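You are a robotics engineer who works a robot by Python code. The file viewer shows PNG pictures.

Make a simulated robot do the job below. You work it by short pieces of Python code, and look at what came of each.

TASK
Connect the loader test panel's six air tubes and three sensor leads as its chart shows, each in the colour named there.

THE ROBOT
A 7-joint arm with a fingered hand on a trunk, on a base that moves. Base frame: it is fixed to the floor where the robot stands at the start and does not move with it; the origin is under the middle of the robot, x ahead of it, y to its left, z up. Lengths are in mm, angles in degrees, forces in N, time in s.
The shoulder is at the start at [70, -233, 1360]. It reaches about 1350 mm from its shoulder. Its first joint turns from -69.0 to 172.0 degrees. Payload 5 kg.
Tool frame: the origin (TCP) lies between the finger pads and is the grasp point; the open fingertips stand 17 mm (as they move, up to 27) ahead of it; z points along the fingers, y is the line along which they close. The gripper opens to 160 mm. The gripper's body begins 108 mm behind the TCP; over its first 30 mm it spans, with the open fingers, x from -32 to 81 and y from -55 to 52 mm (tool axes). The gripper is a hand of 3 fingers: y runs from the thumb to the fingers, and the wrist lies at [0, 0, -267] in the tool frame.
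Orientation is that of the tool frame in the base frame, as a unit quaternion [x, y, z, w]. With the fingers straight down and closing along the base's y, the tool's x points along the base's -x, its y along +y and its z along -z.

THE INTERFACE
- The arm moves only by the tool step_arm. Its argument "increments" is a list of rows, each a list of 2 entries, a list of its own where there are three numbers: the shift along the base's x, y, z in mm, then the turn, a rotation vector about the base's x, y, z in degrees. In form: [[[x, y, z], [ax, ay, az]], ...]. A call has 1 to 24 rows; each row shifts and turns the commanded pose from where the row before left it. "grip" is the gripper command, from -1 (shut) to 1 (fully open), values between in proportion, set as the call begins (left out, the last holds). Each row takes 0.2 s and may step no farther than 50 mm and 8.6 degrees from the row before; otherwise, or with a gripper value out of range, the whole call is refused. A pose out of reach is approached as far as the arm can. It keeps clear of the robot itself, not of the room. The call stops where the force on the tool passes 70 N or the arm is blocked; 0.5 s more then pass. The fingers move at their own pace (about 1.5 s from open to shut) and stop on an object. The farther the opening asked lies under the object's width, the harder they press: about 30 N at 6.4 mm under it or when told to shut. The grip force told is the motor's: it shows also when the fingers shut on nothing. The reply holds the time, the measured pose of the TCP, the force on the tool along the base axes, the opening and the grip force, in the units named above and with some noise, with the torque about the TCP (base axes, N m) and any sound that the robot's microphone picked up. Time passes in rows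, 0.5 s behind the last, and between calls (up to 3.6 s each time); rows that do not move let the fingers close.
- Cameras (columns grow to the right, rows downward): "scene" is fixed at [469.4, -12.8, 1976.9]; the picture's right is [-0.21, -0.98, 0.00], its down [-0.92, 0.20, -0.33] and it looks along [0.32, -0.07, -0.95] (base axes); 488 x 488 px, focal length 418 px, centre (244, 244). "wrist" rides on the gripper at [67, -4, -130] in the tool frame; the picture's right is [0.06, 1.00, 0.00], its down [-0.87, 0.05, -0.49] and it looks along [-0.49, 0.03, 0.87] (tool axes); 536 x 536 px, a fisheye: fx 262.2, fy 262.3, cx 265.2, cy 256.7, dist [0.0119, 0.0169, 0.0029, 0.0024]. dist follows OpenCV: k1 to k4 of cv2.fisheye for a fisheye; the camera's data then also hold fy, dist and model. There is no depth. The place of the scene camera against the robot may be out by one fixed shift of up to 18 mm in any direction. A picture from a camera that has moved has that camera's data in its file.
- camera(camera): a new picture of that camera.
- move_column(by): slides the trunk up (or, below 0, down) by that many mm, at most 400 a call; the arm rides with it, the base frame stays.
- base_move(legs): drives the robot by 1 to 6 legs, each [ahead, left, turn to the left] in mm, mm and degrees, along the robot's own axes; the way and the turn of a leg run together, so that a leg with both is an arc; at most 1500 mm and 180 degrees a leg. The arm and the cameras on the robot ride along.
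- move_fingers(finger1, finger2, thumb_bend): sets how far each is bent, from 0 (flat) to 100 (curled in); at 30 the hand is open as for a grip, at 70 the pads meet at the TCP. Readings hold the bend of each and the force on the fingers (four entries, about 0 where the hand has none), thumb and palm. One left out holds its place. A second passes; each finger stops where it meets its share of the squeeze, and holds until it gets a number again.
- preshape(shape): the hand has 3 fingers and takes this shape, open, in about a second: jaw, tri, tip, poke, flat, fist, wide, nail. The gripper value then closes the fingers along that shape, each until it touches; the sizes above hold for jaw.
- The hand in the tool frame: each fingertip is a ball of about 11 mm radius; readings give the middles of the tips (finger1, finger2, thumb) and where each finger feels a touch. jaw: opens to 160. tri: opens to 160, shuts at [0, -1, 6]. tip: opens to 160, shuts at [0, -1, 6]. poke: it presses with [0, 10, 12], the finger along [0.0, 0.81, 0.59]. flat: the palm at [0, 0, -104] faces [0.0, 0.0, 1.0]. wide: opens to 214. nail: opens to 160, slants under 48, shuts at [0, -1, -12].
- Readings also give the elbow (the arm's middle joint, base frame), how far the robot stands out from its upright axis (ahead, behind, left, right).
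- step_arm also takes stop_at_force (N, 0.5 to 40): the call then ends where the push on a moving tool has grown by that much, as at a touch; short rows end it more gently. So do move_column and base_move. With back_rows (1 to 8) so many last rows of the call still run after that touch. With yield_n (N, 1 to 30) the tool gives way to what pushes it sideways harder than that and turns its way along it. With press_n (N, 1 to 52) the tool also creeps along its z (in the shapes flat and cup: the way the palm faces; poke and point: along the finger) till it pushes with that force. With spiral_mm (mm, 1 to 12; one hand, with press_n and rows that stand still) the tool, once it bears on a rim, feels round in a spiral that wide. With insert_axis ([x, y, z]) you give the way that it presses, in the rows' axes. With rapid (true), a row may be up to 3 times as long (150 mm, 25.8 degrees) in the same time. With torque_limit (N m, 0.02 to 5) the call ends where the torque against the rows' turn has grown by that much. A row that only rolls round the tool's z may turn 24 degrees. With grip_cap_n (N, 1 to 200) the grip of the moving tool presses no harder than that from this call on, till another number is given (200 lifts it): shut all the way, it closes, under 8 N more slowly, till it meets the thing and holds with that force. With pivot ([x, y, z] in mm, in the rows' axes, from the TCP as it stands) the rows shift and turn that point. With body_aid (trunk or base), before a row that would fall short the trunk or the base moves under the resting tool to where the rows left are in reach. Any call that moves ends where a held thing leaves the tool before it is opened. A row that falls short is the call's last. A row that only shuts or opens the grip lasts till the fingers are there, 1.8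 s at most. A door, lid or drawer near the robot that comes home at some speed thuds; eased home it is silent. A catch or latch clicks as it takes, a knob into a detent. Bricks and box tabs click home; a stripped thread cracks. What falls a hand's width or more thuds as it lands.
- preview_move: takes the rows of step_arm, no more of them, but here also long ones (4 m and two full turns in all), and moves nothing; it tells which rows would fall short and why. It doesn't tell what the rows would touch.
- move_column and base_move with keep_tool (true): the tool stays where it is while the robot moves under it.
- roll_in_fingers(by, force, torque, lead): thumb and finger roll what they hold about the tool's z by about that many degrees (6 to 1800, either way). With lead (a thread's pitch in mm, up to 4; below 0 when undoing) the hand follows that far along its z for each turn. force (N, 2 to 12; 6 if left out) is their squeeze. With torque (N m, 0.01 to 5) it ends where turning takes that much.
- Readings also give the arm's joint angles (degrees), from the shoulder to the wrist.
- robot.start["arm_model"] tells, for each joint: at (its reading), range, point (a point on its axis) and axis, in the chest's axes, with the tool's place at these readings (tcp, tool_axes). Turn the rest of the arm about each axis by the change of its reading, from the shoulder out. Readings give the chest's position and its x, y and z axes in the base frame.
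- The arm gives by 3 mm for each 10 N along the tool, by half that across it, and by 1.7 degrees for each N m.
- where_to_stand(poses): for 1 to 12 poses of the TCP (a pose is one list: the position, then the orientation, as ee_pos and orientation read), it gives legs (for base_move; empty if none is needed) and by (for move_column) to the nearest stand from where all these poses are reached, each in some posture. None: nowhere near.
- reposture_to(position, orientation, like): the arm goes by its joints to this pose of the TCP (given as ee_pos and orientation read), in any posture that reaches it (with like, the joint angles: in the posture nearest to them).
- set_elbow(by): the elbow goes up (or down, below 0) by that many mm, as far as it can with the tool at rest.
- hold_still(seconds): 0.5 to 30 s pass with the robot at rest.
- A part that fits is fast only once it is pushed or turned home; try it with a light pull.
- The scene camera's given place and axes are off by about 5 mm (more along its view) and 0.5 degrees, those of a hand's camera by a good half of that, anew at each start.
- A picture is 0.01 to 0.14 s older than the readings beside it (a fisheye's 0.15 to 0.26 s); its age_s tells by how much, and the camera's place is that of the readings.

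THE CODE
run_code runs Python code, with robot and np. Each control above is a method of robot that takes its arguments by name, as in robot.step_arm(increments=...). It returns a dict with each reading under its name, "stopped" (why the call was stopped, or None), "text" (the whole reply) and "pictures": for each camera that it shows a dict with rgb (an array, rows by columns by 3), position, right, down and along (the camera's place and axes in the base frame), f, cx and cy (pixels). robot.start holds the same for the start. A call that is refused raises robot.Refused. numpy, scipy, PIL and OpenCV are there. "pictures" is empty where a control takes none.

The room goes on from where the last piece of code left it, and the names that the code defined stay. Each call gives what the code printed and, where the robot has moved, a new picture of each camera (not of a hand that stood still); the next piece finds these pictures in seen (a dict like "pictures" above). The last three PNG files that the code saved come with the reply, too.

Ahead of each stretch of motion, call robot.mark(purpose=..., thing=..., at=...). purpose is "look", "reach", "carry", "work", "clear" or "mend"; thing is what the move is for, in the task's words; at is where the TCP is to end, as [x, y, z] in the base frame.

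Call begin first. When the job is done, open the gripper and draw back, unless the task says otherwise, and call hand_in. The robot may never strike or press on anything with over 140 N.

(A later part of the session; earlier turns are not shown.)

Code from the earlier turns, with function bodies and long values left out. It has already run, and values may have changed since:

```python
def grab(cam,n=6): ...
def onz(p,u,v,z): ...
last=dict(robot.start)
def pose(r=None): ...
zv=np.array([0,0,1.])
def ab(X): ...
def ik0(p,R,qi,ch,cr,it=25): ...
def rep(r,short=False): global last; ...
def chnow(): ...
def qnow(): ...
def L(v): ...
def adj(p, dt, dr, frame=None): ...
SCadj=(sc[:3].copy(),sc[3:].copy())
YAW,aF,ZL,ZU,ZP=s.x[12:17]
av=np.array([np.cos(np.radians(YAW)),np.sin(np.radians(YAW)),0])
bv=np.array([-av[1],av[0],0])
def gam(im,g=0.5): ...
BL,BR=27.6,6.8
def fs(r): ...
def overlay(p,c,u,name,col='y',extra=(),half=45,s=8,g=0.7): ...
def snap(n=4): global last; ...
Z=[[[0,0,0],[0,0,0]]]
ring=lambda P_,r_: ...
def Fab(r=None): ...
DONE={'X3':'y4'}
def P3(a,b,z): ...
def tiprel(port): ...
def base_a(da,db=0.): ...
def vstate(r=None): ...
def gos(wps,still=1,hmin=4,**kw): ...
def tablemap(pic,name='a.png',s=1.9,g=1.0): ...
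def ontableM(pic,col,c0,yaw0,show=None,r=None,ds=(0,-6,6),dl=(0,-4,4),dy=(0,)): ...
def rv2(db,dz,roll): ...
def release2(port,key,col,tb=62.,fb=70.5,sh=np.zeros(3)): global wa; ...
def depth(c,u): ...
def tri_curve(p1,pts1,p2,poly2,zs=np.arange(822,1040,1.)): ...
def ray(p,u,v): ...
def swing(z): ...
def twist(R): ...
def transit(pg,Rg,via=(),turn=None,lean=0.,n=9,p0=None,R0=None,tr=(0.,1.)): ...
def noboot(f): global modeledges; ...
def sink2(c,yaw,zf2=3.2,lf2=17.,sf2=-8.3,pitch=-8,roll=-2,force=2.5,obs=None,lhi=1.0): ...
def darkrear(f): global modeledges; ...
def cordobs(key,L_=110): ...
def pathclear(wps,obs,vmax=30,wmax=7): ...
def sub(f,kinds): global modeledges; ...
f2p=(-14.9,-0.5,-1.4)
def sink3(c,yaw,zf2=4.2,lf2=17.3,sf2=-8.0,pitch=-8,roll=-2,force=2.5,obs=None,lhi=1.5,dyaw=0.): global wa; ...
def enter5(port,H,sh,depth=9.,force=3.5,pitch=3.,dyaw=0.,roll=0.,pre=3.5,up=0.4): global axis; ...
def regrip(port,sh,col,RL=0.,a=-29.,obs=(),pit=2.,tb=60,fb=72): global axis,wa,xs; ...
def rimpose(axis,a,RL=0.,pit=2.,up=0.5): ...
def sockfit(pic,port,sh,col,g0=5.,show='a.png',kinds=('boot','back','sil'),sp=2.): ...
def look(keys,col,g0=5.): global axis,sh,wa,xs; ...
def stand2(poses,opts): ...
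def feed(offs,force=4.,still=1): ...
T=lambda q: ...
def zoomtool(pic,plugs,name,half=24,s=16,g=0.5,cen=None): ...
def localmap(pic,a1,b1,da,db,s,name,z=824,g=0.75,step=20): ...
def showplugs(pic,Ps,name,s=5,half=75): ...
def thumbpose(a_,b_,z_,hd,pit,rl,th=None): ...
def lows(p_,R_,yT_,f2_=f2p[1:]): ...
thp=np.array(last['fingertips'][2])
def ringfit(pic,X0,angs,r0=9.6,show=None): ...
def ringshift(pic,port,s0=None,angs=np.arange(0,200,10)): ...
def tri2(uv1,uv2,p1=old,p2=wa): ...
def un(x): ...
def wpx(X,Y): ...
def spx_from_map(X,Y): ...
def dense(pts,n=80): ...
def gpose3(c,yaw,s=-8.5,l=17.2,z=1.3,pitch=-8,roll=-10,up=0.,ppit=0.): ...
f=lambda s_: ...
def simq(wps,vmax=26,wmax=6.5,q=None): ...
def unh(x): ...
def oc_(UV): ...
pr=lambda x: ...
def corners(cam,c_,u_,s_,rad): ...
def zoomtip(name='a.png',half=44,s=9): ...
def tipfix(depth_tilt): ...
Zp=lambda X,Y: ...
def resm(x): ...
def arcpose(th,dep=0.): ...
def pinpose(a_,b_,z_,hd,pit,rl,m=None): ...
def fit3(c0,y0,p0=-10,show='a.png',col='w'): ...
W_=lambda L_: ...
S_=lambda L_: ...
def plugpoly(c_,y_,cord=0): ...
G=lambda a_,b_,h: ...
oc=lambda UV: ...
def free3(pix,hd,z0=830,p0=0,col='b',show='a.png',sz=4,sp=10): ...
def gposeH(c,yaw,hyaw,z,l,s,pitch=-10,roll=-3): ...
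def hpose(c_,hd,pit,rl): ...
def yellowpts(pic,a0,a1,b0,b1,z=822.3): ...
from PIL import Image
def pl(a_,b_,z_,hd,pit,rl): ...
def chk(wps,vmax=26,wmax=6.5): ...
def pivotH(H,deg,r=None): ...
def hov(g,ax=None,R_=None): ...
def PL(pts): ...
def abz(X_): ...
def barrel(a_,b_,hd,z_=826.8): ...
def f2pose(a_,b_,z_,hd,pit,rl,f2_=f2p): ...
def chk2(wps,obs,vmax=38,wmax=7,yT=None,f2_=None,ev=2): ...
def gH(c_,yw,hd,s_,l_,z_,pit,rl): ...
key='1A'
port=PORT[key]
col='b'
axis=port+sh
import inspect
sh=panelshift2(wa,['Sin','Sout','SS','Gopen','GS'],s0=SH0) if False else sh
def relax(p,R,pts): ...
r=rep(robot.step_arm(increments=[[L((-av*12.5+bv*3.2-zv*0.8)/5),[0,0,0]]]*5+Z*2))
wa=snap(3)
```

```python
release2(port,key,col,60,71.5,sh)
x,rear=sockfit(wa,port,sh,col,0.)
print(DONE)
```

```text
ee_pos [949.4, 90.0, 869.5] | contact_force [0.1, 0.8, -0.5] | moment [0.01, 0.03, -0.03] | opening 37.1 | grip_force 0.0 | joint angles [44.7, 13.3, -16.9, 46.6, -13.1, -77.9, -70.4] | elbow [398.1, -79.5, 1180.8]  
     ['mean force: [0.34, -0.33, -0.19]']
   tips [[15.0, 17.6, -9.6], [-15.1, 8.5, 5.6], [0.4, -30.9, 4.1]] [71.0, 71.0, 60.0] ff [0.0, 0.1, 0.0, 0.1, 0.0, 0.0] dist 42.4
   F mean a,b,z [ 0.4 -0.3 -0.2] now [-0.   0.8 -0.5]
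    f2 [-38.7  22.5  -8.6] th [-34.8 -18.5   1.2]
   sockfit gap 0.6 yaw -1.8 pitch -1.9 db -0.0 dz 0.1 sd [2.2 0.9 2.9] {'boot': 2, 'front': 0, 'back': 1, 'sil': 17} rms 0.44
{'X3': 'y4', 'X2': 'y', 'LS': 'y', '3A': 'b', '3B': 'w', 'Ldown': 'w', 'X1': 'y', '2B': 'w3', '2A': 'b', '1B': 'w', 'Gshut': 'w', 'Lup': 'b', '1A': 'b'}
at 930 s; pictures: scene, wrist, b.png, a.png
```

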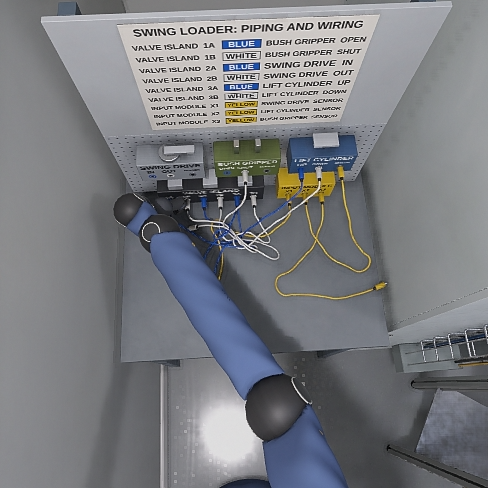

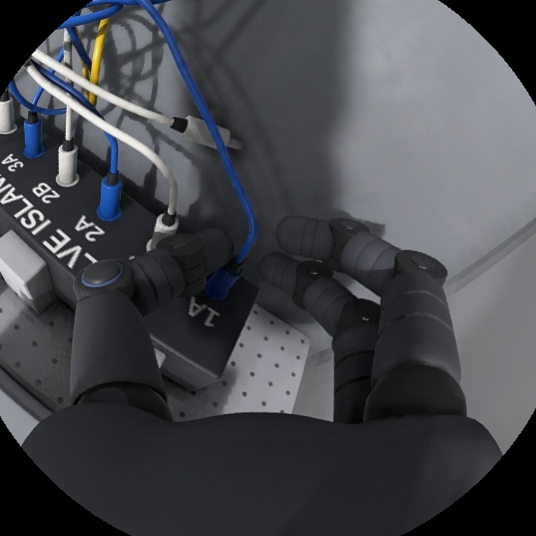

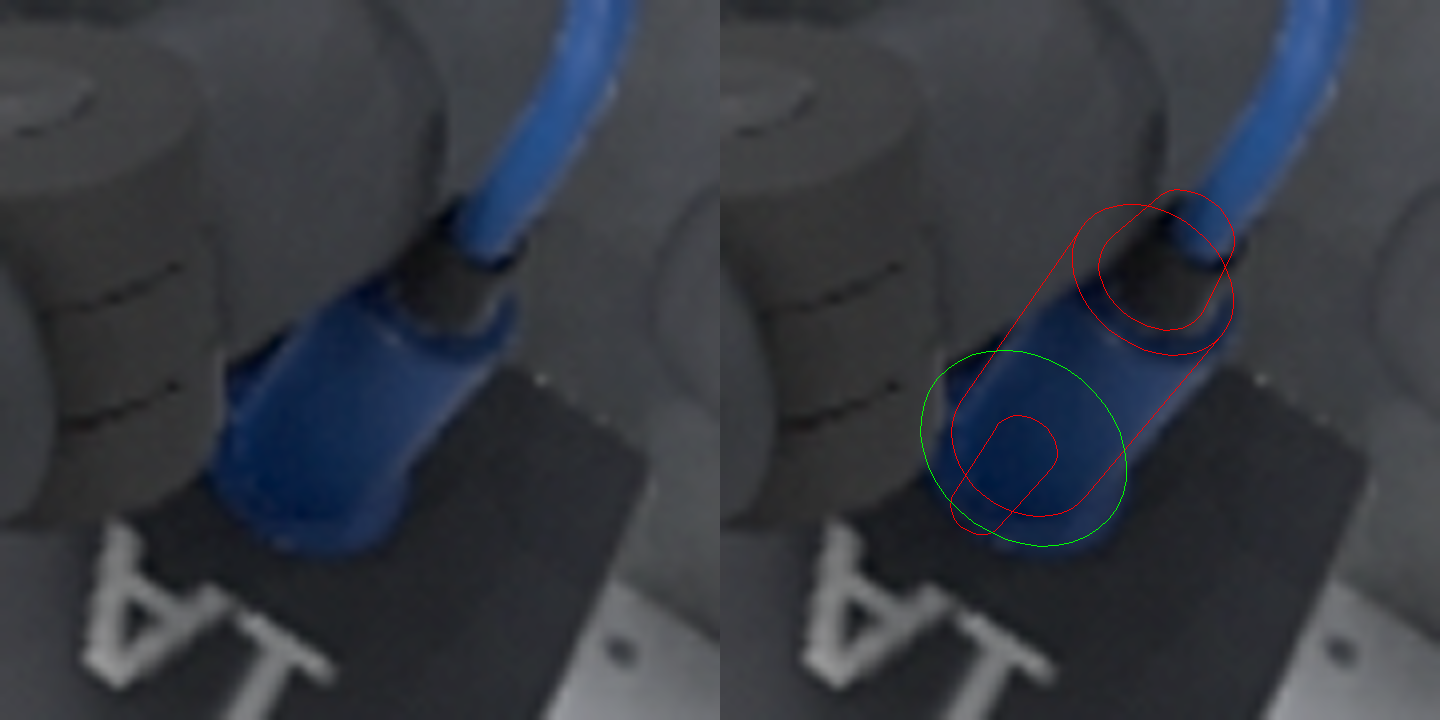

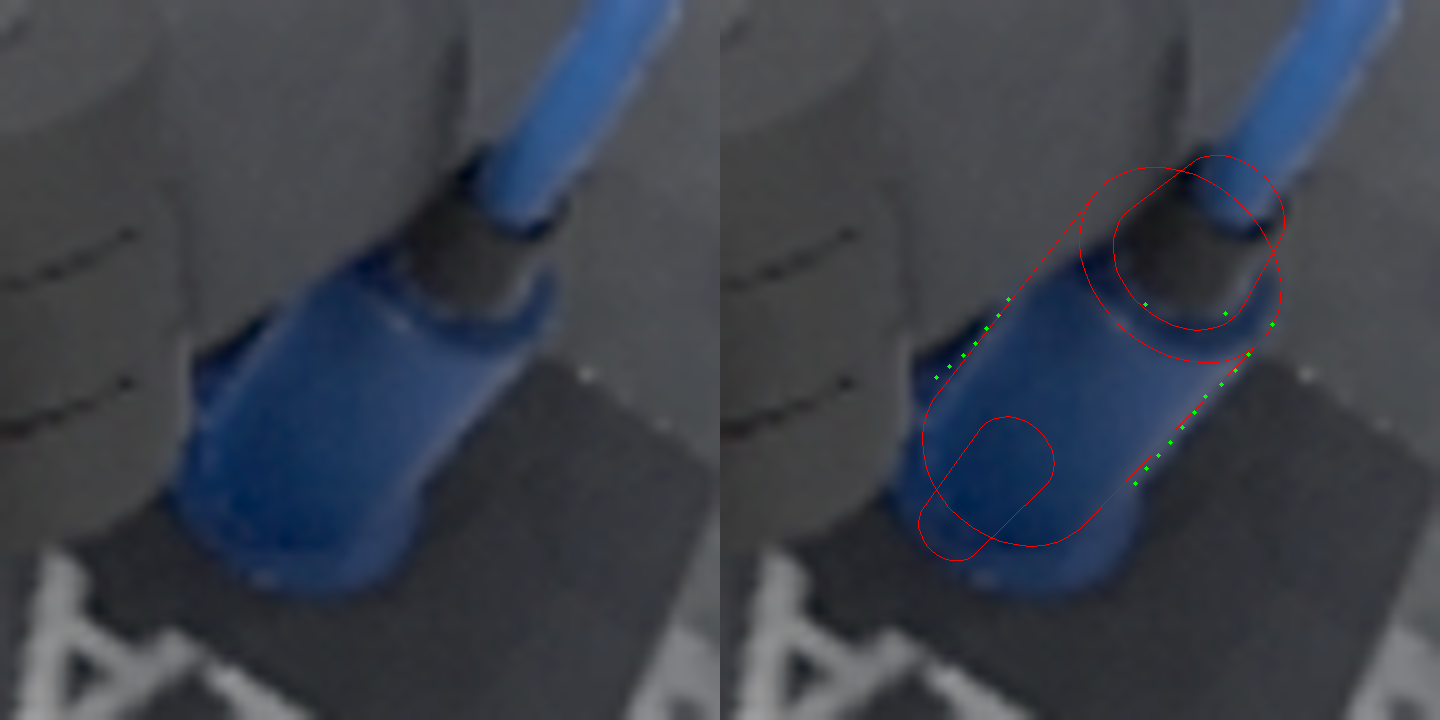

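```python
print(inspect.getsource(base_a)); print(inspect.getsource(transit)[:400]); print(f2p,thp)
p,R=pose()
wps=[(p-av*3+zv*14,R),(p-av*14+zv*46-bv*3,R),(p-av*30+zv*85-bv*25,R)]
robot.mark(purpose='clear',thing='blue tube fitting in 1A',at=L(wps[-1][0]-av*50))
r=gos(wps,still=1,vmax=20); fs(r); Fab(r)
wa=snap(3); Image.fromarray(gam(wa['rgb'],0.8)).resize((1072,1072),Image.LANCZOS).save('b.png')
```

```text
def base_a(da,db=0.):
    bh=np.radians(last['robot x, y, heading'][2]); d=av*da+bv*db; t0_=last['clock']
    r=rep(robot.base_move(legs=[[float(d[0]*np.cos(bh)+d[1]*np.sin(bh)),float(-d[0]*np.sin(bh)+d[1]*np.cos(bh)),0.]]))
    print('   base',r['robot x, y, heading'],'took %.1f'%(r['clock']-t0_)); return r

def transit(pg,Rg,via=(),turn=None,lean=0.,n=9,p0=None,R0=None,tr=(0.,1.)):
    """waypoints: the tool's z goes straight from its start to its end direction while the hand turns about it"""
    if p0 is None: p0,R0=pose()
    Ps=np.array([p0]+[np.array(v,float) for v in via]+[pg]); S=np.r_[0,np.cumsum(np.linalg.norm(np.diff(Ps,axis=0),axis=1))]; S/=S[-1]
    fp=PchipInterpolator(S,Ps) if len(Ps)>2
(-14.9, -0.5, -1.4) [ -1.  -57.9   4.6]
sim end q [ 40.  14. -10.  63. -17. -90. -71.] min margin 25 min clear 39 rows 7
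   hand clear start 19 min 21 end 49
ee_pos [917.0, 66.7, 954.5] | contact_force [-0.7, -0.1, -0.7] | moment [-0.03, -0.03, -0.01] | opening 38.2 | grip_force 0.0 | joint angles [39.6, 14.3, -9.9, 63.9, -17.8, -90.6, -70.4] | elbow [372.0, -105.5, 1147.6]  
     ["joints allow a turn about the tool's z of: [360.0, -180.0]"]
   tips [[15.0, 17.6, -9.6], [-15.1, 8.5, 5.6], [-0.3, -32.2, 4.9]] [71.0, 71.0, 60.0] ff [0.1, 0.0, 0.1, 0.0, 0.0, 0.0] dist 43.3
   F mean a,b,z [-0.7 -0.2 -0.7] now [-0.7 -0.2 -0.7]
at 932 s; pictures: scene, wrist, b.png
```

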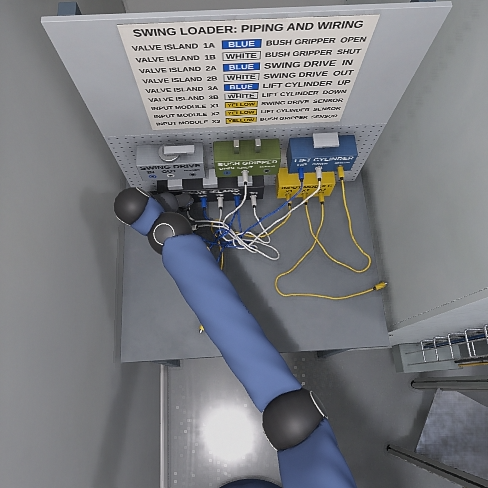

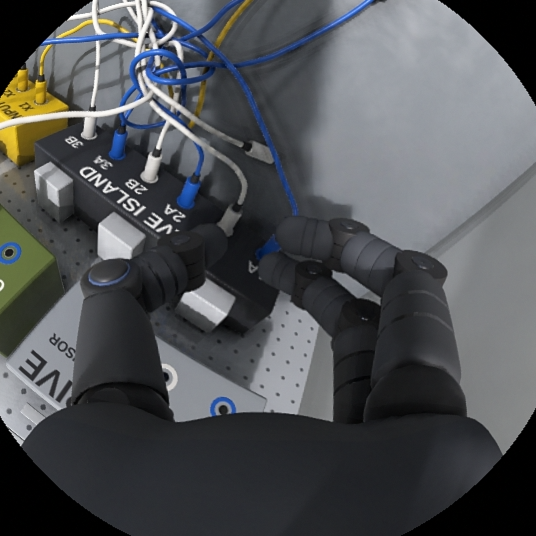

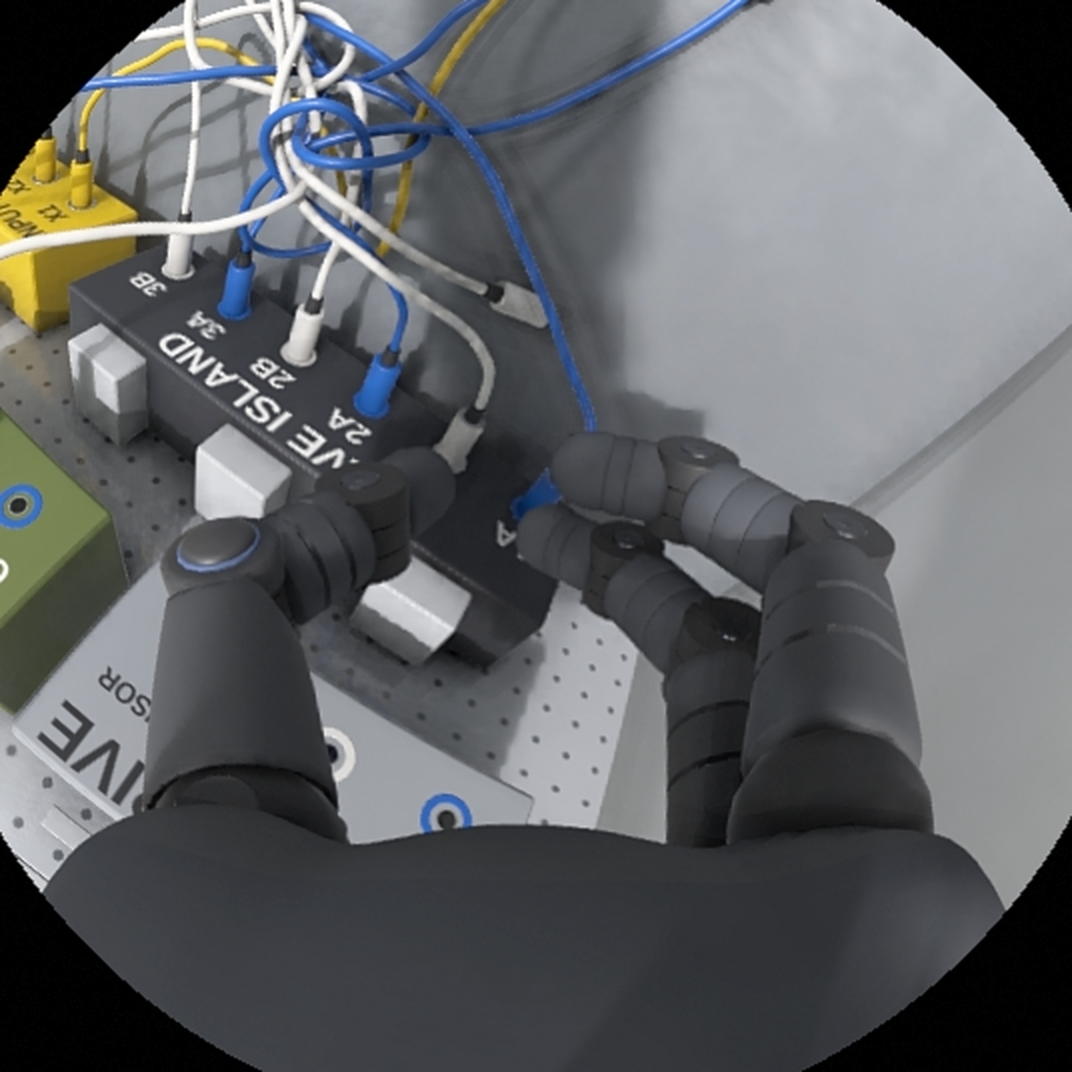

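```python
r=base_a(-50)
wa=snap(3); wA=wa; print(abz(pose()[0]))
wps=[f2pose(800,170,985,-35,-5,6),f2pose(740,120,985,-90,-4,14),f2pose(700,75,960,-145,-6,10)]
chk2(wps,[],ev=2)
sc=adj(grab('scene',4),*SCadj); tablemap(sc,'a.png')
Image.fromarray(gam(wa['rgb'],0.8)).resize((1072,1072),Image.LANCZOS).save('b.png')
```

```text
ee_pos [865.5, 74.7, 955.0] | contact_force [0.2, 0.1, -0.4] | moment [0.02, 0.02, 0.02] | opening 38.2 | grip_force 0.1 | joint angles [39.7, 14.3, -10.0, 63.8, -17.8, -90.6, -70.4] | elbow [322.0, -96.6, 1146.8]  
   base [-227.9, 74.4, 22.3] took 1.5
[844.8 201.2 955.2]
0 [845. 201. 955.] q [ 40.  14. -10.  63. -18. -90. -71.] hc 72.0 []
2 [825. 192. 966.] q [ 39.  13.  -9.  65. -14. -95. -66.] hc 72.7 []
4 [802. 181. 977.] q [  38.   13.   -7.   68.   -8. -102.  -59.] hc 77.3 []
6 [784. 170. 981.] q [  38.   12.   -7.   69.   -2. -106.  -52.] hc 85.3 []
8 [768. 160. 981.] q [  37.   13.   -9.   71.    4. -109.  -43.] hc 91.4 []
10 [755. 151. 981.] q [  36.   14.  -10.   73.    9. -111.  -34.] hc 98.4 []
12 [744. 142. 981.] q [  35.   15.  -12.   74.   15. -113.  -25.] hc 107.0 []
14 [734. 133. 980.] q [  35.   16.  -14.   75.   21. -115.  -15.] hc 117.7 []
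16 [725. 122. 978.] q [  35.   17.  -13.   73.   26. -118.   -8.] hc 132.8 []
18 [718. 112. 973.] q [  35.   17.  -13.   72.   31. -120.   -0.] hc 151.7 []
20 [712. 100. 965.] q [  35.   18.  -12.   71.   36. -122.    7.] hc 170.0 []
22 [707.  90. 958.] q [  34.   18.  -10.   70.   41. -123.   13.] hc 175.8 []
23 [707.  88. 956.] q [  34.   18.  -10.   70.   41. -124.   15.] hc 177.0 []
at 934 s; pictures: scene, wrist, a.png, b.png
```

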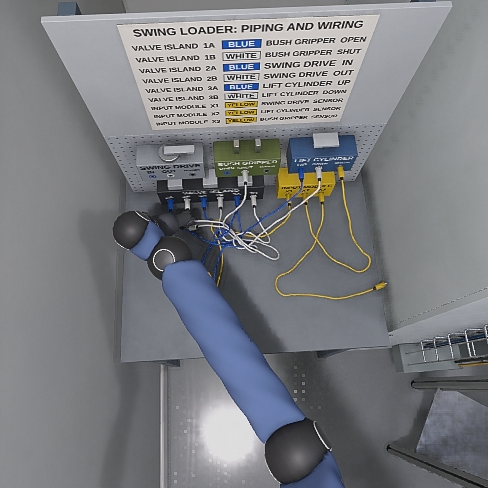

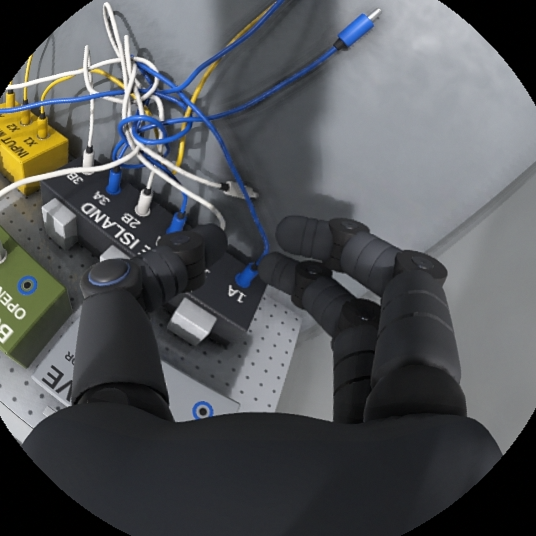

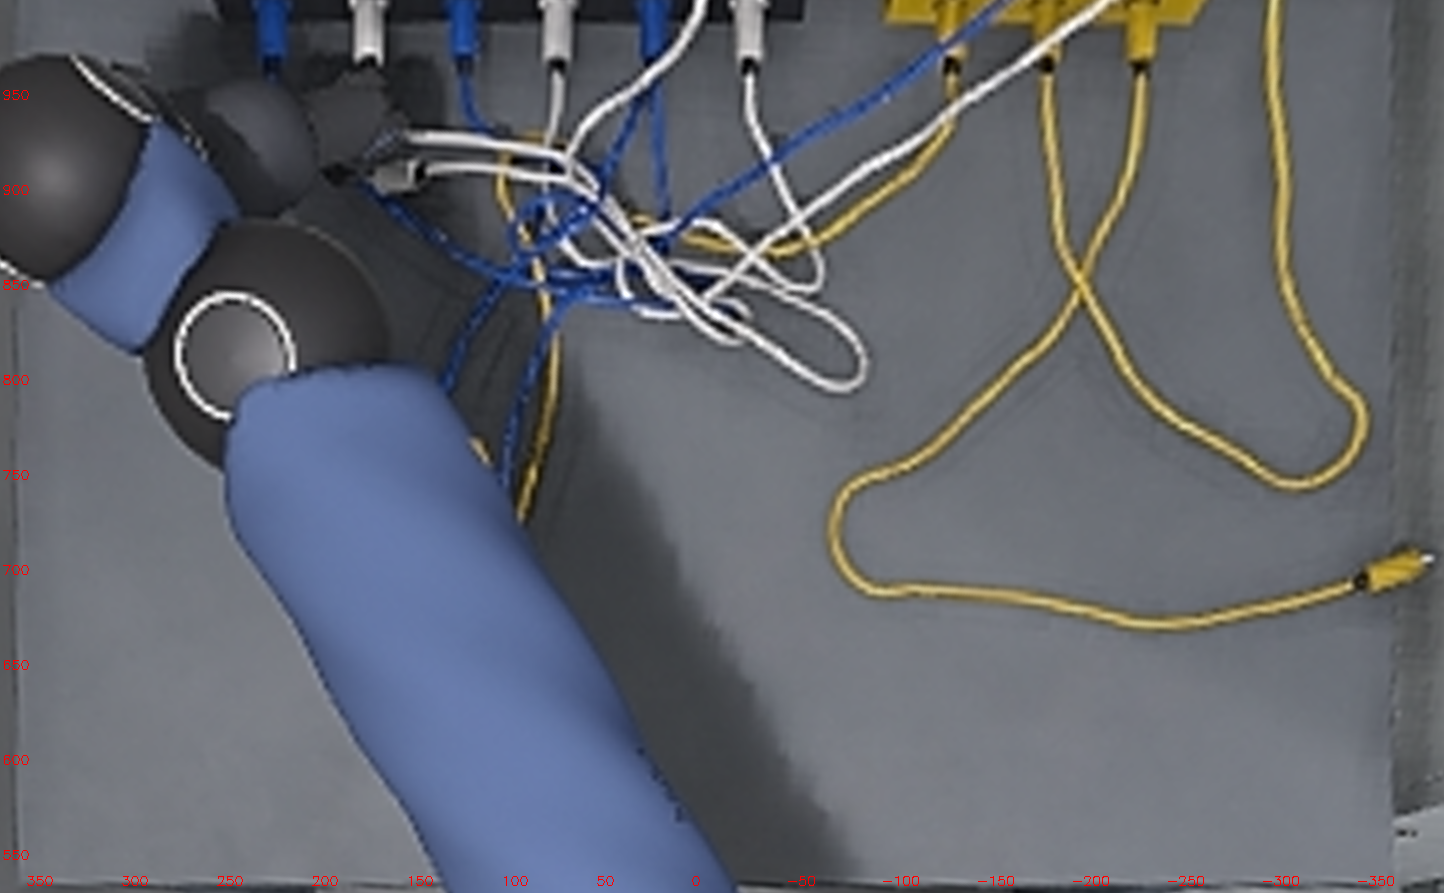

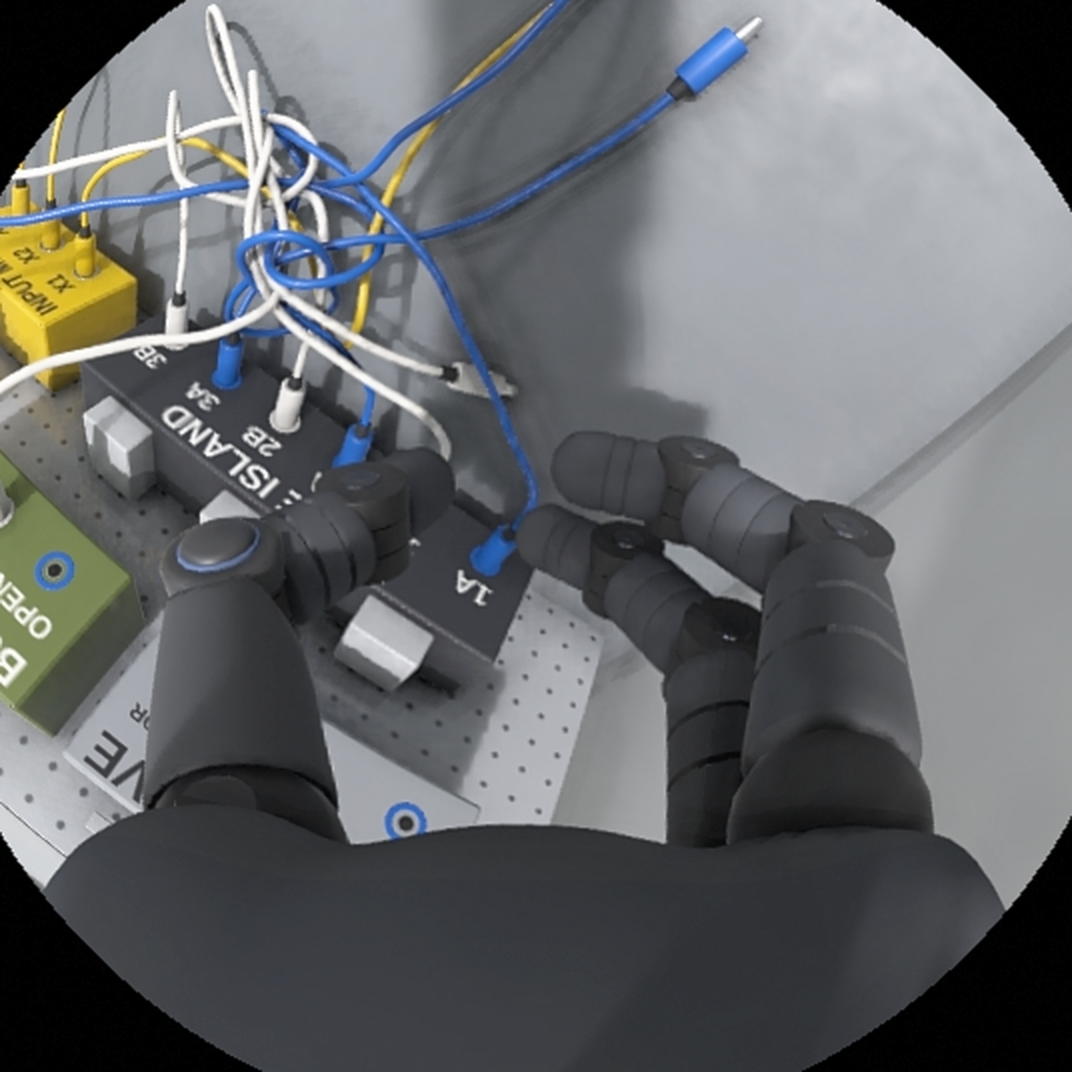

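```python
def qat(p_,R_,q=None):
    ch,cr=chnow(); q=qnow() if q is None else q
    q,e,_=ik0(p_,R_,q,ch,cr); return q,e
print(robot.start['arm_model'] if False else [j['range'] for j in robot.start['arm_model']['joints']] if 'joints' in robot.start['arm_model'] else robot.start['arm_model'].keys())
for hv in [(740,130,930,-140,-12,18),(740,130,920,-160,-16,12),(720,110,900,-170,-15,8)]:
    wps=[f2pose(805,175,960,-35,-2,8),f2pose(765,145,950,-90,-6,18),f2pose(*hv)]
    qs,rows=simq(wps); print(hv,qs[:,5].min().round(),qs[-1].round())
    for hd in (-150,-170,-190):
        q2,_=simq(wps+[f2pose(665,90,831,hd,-8,-2)]); print('    pick',hd,q2[:,5].min().round(),q2[-1].round())
print(np.round(ab(onz(wa,355,28,827)),0))
```

```text
dict_keys(['at', 'range', 'point', 'axis', 'slides', 'tcp', 'tool_axes'])
(740, 130, 930, -140, -12, 18) -110.0 [  37.   14.  -14.   64.   44. -110.   13.]
    pick -150 -113.0 [  31.    9.    6.   61.   46. -113.    4.]
    pick -170 -112.0 [  31.    8.    9.   62.   55. -111.   13.]
    pick -190 -111.0 [  30.    7.   12.   65.   64. -109.   22.]
(740, 130, 920, -160, -16, 12) -109.0 [  37.   12.   -6.   63.   52. -108.   20.]
    pick -150 -113.0 [  31.    9.    7.   61.   45. -113.    4.]
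    pick -170 -111.0 [  31.    8.   10.   63.   55. -111.   13.]
    pick -190 -109.0 [  30.    6.   12.   65.   64. -109.   22.]
(720, 110, 900, -170, -15, 8) -110.0 [  34.   11.   -2.   65.   56. -110.   22.]
    pick -150 -113.0 [  31.    9.    6.   61.   46. -113.    4.]
    pick -170 -111.0 [  31.    8.   10.   63.   55. -111.   13.]
    pick -190 -110.0 [  30.    6.   12.   65.   64. -109.   22.]
[712. 161.]
at 934 s; pictures: none, as the robot has not moved
```

```python
wps=[f2pose(805,175,960,-35,-2,8),f2pose(765,145,950,-90,-6,18),f2pose(725,115,915,-160,-15,11)]
robot.mark(purpose='reach',thing='free end of the blue tube from 1A',at=L(P3(665,90,831)))
r=gos(wps,still=2); 
wa=snap(4); wB=wa
Image.fromarray(gam(wa['rgb'],0.8)).resize((1072,1072),Image.LANCZOS).save('b.png')
localmap(wa,900,260,360,360,3,'a.png')
```

```text
sim end q [  35.   13.   -6.   66.   52. -111.   19.] min margin 4 min clear 67 rows 26
   hand clear start 72 min 72 end 160
ee_pos [749.8, 18.3, 917.5] | contact_force [1.1, 0.3, -0.1] | moment [0.0, 0.0, 0.0] | opening 38.2 | grip_force 0.0 | joint angles [34.8, 13.4, -8.2, 67.1, 49.3, -111.4, 16.2] | elbow [286.8, -100.1, 1115.0]  
     ["joints allow a turn about the tool's z of: [170.0, -270.0]"]
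ee_pos [745.6, 15.1, 912.6] | contact_force [-0.4, 0.1, -0.1] | moment [0.02, 0.02, 0.0] | opening 38.2 | grip_force 0.1 | joint angles [34.3, 13.1, -6.8, 67.2, 52.2, -111.4, 19.7] | elbow [285.1, -101.8, 1113.3]  
     ['mean force: [-0.58, -0.58, -0.24]', "joints allow a turn about the tool's z of: [160.0, -280.0]"]
at 940 s; pictures: scene, wrist, b.png, a.png
```

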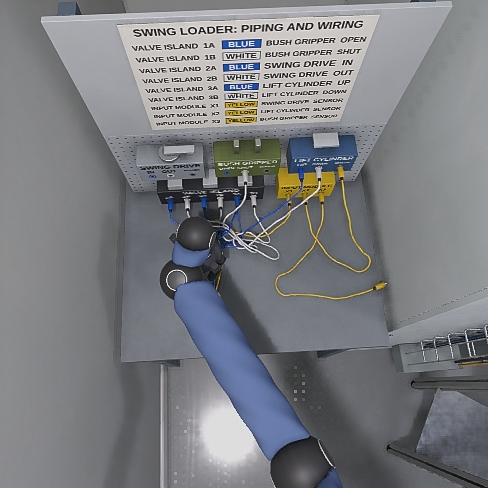

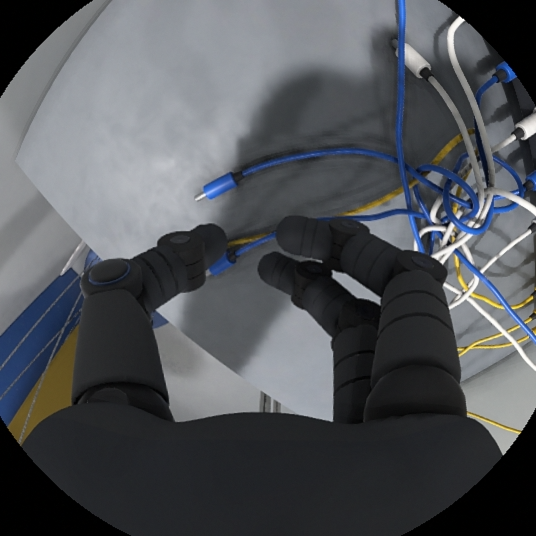

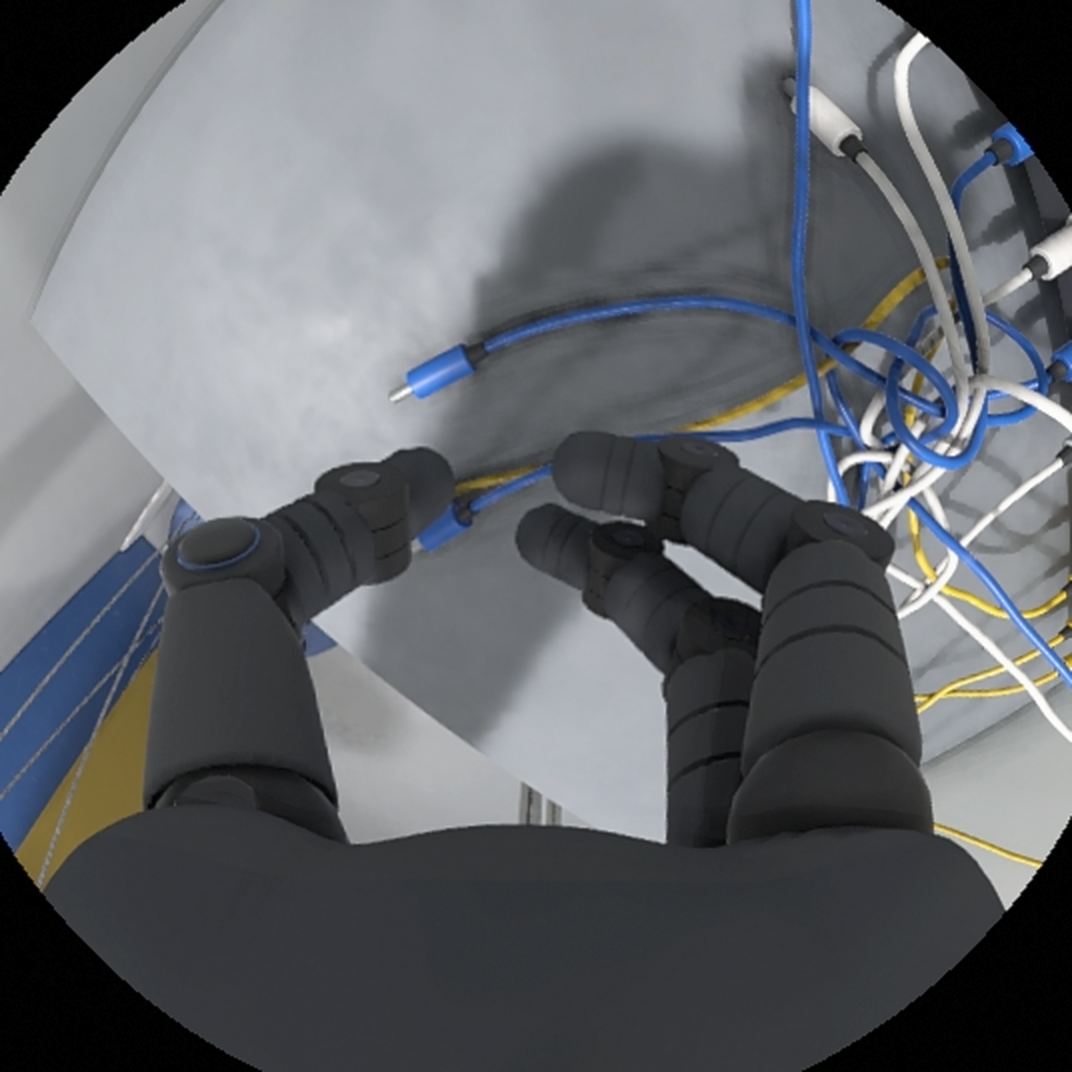

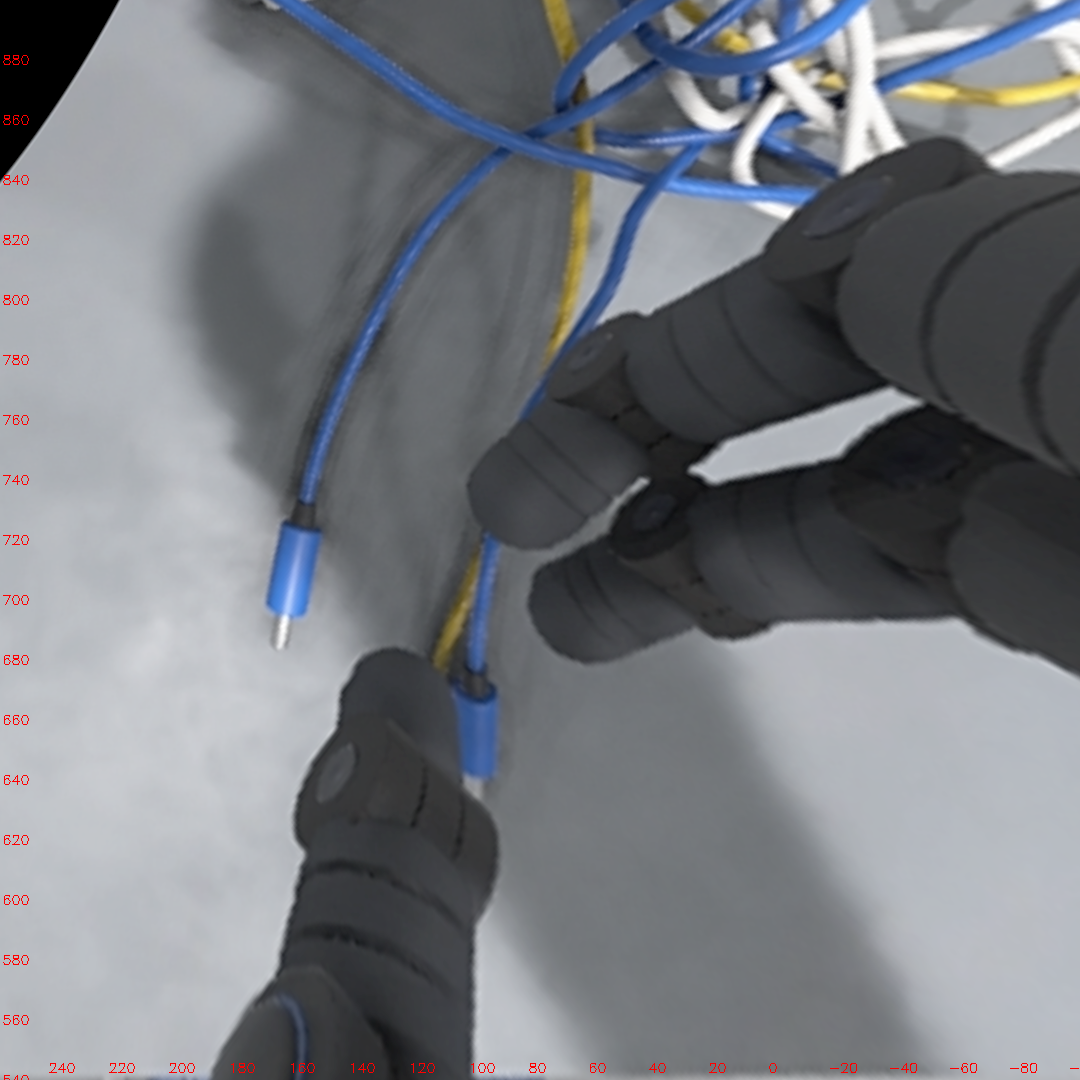

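```python
c1,y1=ontableM(wa,'b',onz(wa,220,264,827),YAW+180,show=None,r=last)
c6,y6=ontableM(wa,'b',onz(wa,219,186,827),YAW+170,show=None,r=last)
pg,Rg=f2pose(655,97,872,-178,-10,2)
r=gos([(pg,Rg)],still=3,vmax=26)
wa=snap(4); wC=wa
Image.fromarray(gam(wa['rgb'][120:400,100:380],0.8)).resize((1120,1120),Image.LANCZOS).save('b.png')
localmap(wa,760,200,200,200,5,'a.png',step=10)
```

```text
ontableM a,b 662.5 104.2 heading 184.0 pitch -14.8 {'boot': 17, 'front': 13, 'back': 3, 'sil': 13} rms 0.22
ontableM a,b 712.4 162.3 heading 169.1 pitch -1.7 {'boot': 17, 'front': 17, 'back': 6, 'sil': 26} rms 0.50
sim end q [  28.   11.    1.   71.   60. -116.   24.] min margin -1 min clear 148 rows 6
   hand clear start 159 min 167 end 203
ee_pos [675.8, 5.4, 870.8] | contact_force [0.1, 0.2, -0.6] | moment [0.02, 0.01, 0.0] | opening 38.2 | grip_force 0.1 | joint angles [27.1, 10.6, 1.6, 73.2, 56.1, -115.6, 27.7] | elbow [227.5, -105.2, 1070.6]  
     ['mean force: [-0.09, -0.3, -0.09]', "joints allow a turn about the tool's z of: [140.0, -270.0]"]
at 942 s; pictures: scene, wrist, b.png, a.png
```

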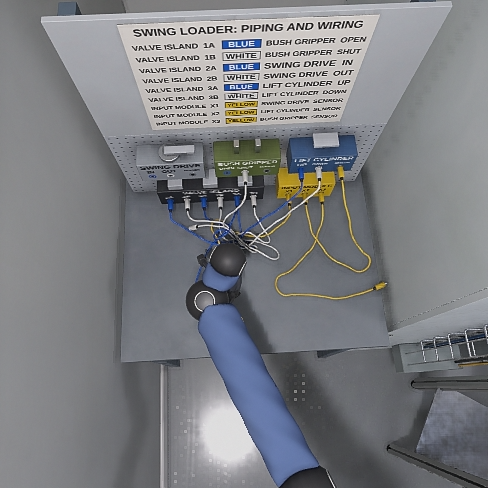

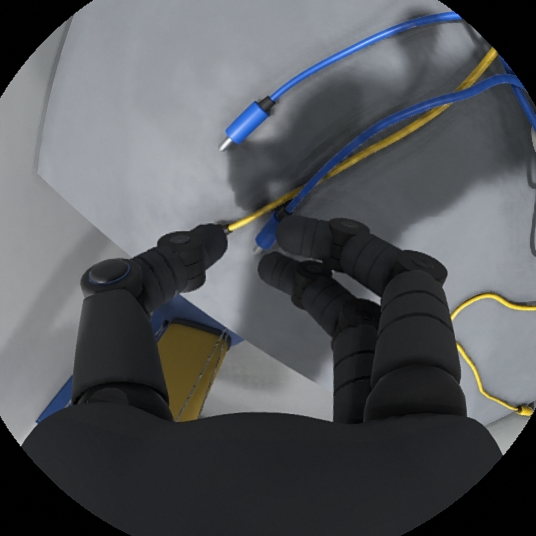

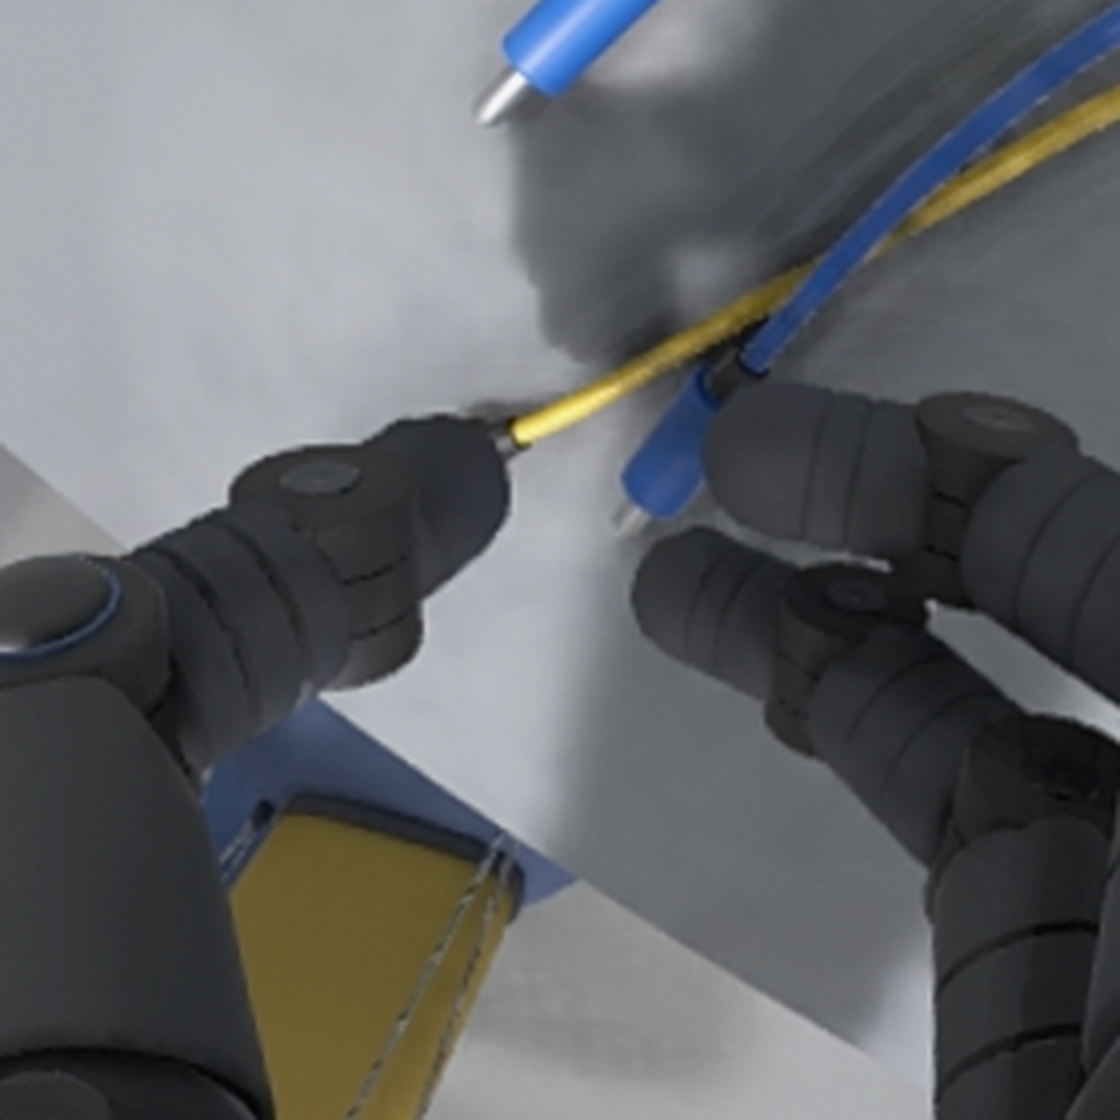

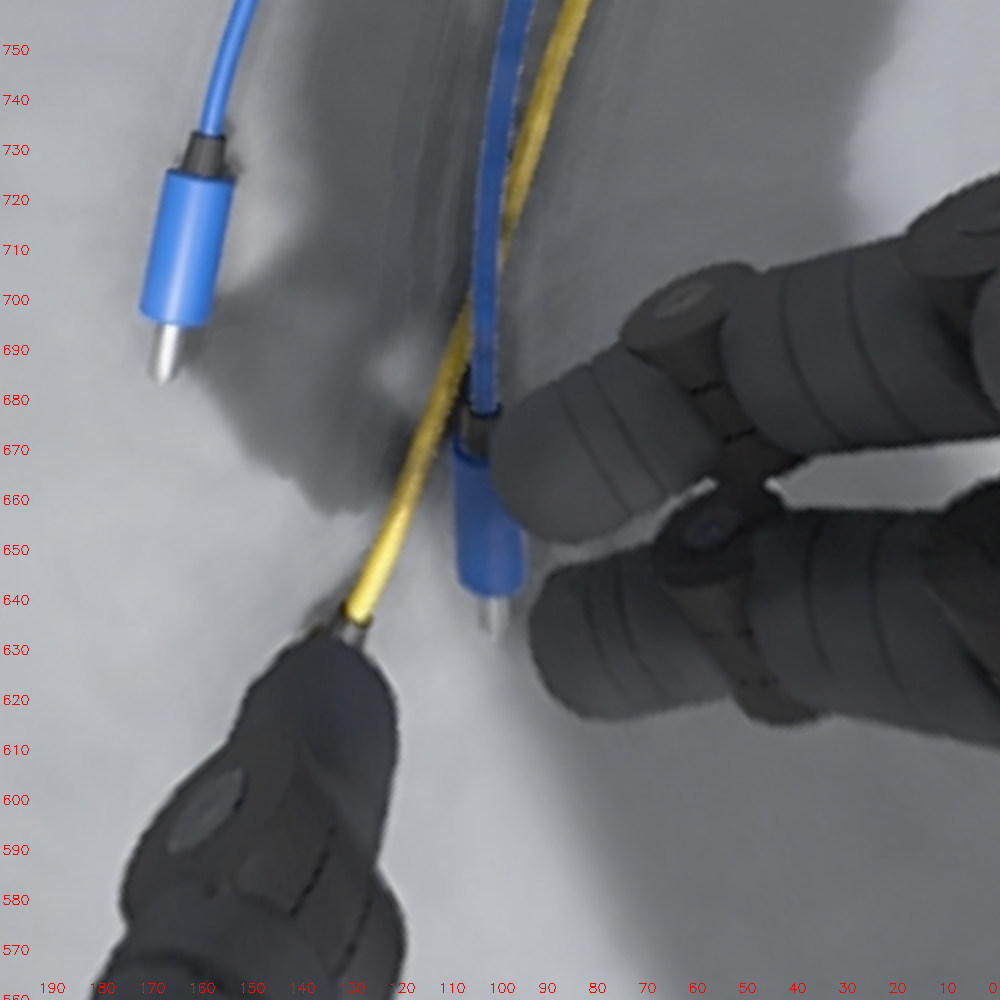

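```python
c1,y1,p1=fit3(c1,y1,-15,'a.png','b')
c1b,y1b,p1b=free3((268,233),184,z0=831,p0=-15,col='b',show='b.png',sz=4,sp=10)
```

```text
   fit a,b 661.5 103.1 heading 184.0 pitch -12.0 {'boot': 9, 'front': 17, 'back': 3, 'sil': 19} rms 0.46 f2 [-4.2 12.3 34.1] th [ -0.7 -29.7  44.3] yaw off -2.1
   fit a,b,z 657.8 102.4 823.5 heading 184.3 pitch -8.0 {'boot': 9, 'front': 17, 'back': 2, 'sil': 19} rms 0.38 sd [1.5 0.1 2.7 0.5 1.9] f2 [-6.4 11.9 40.4] th [ -2.4 -30.1  50.3] yaw off -2.4
at 942 s; pictures: a.png, b.png
```

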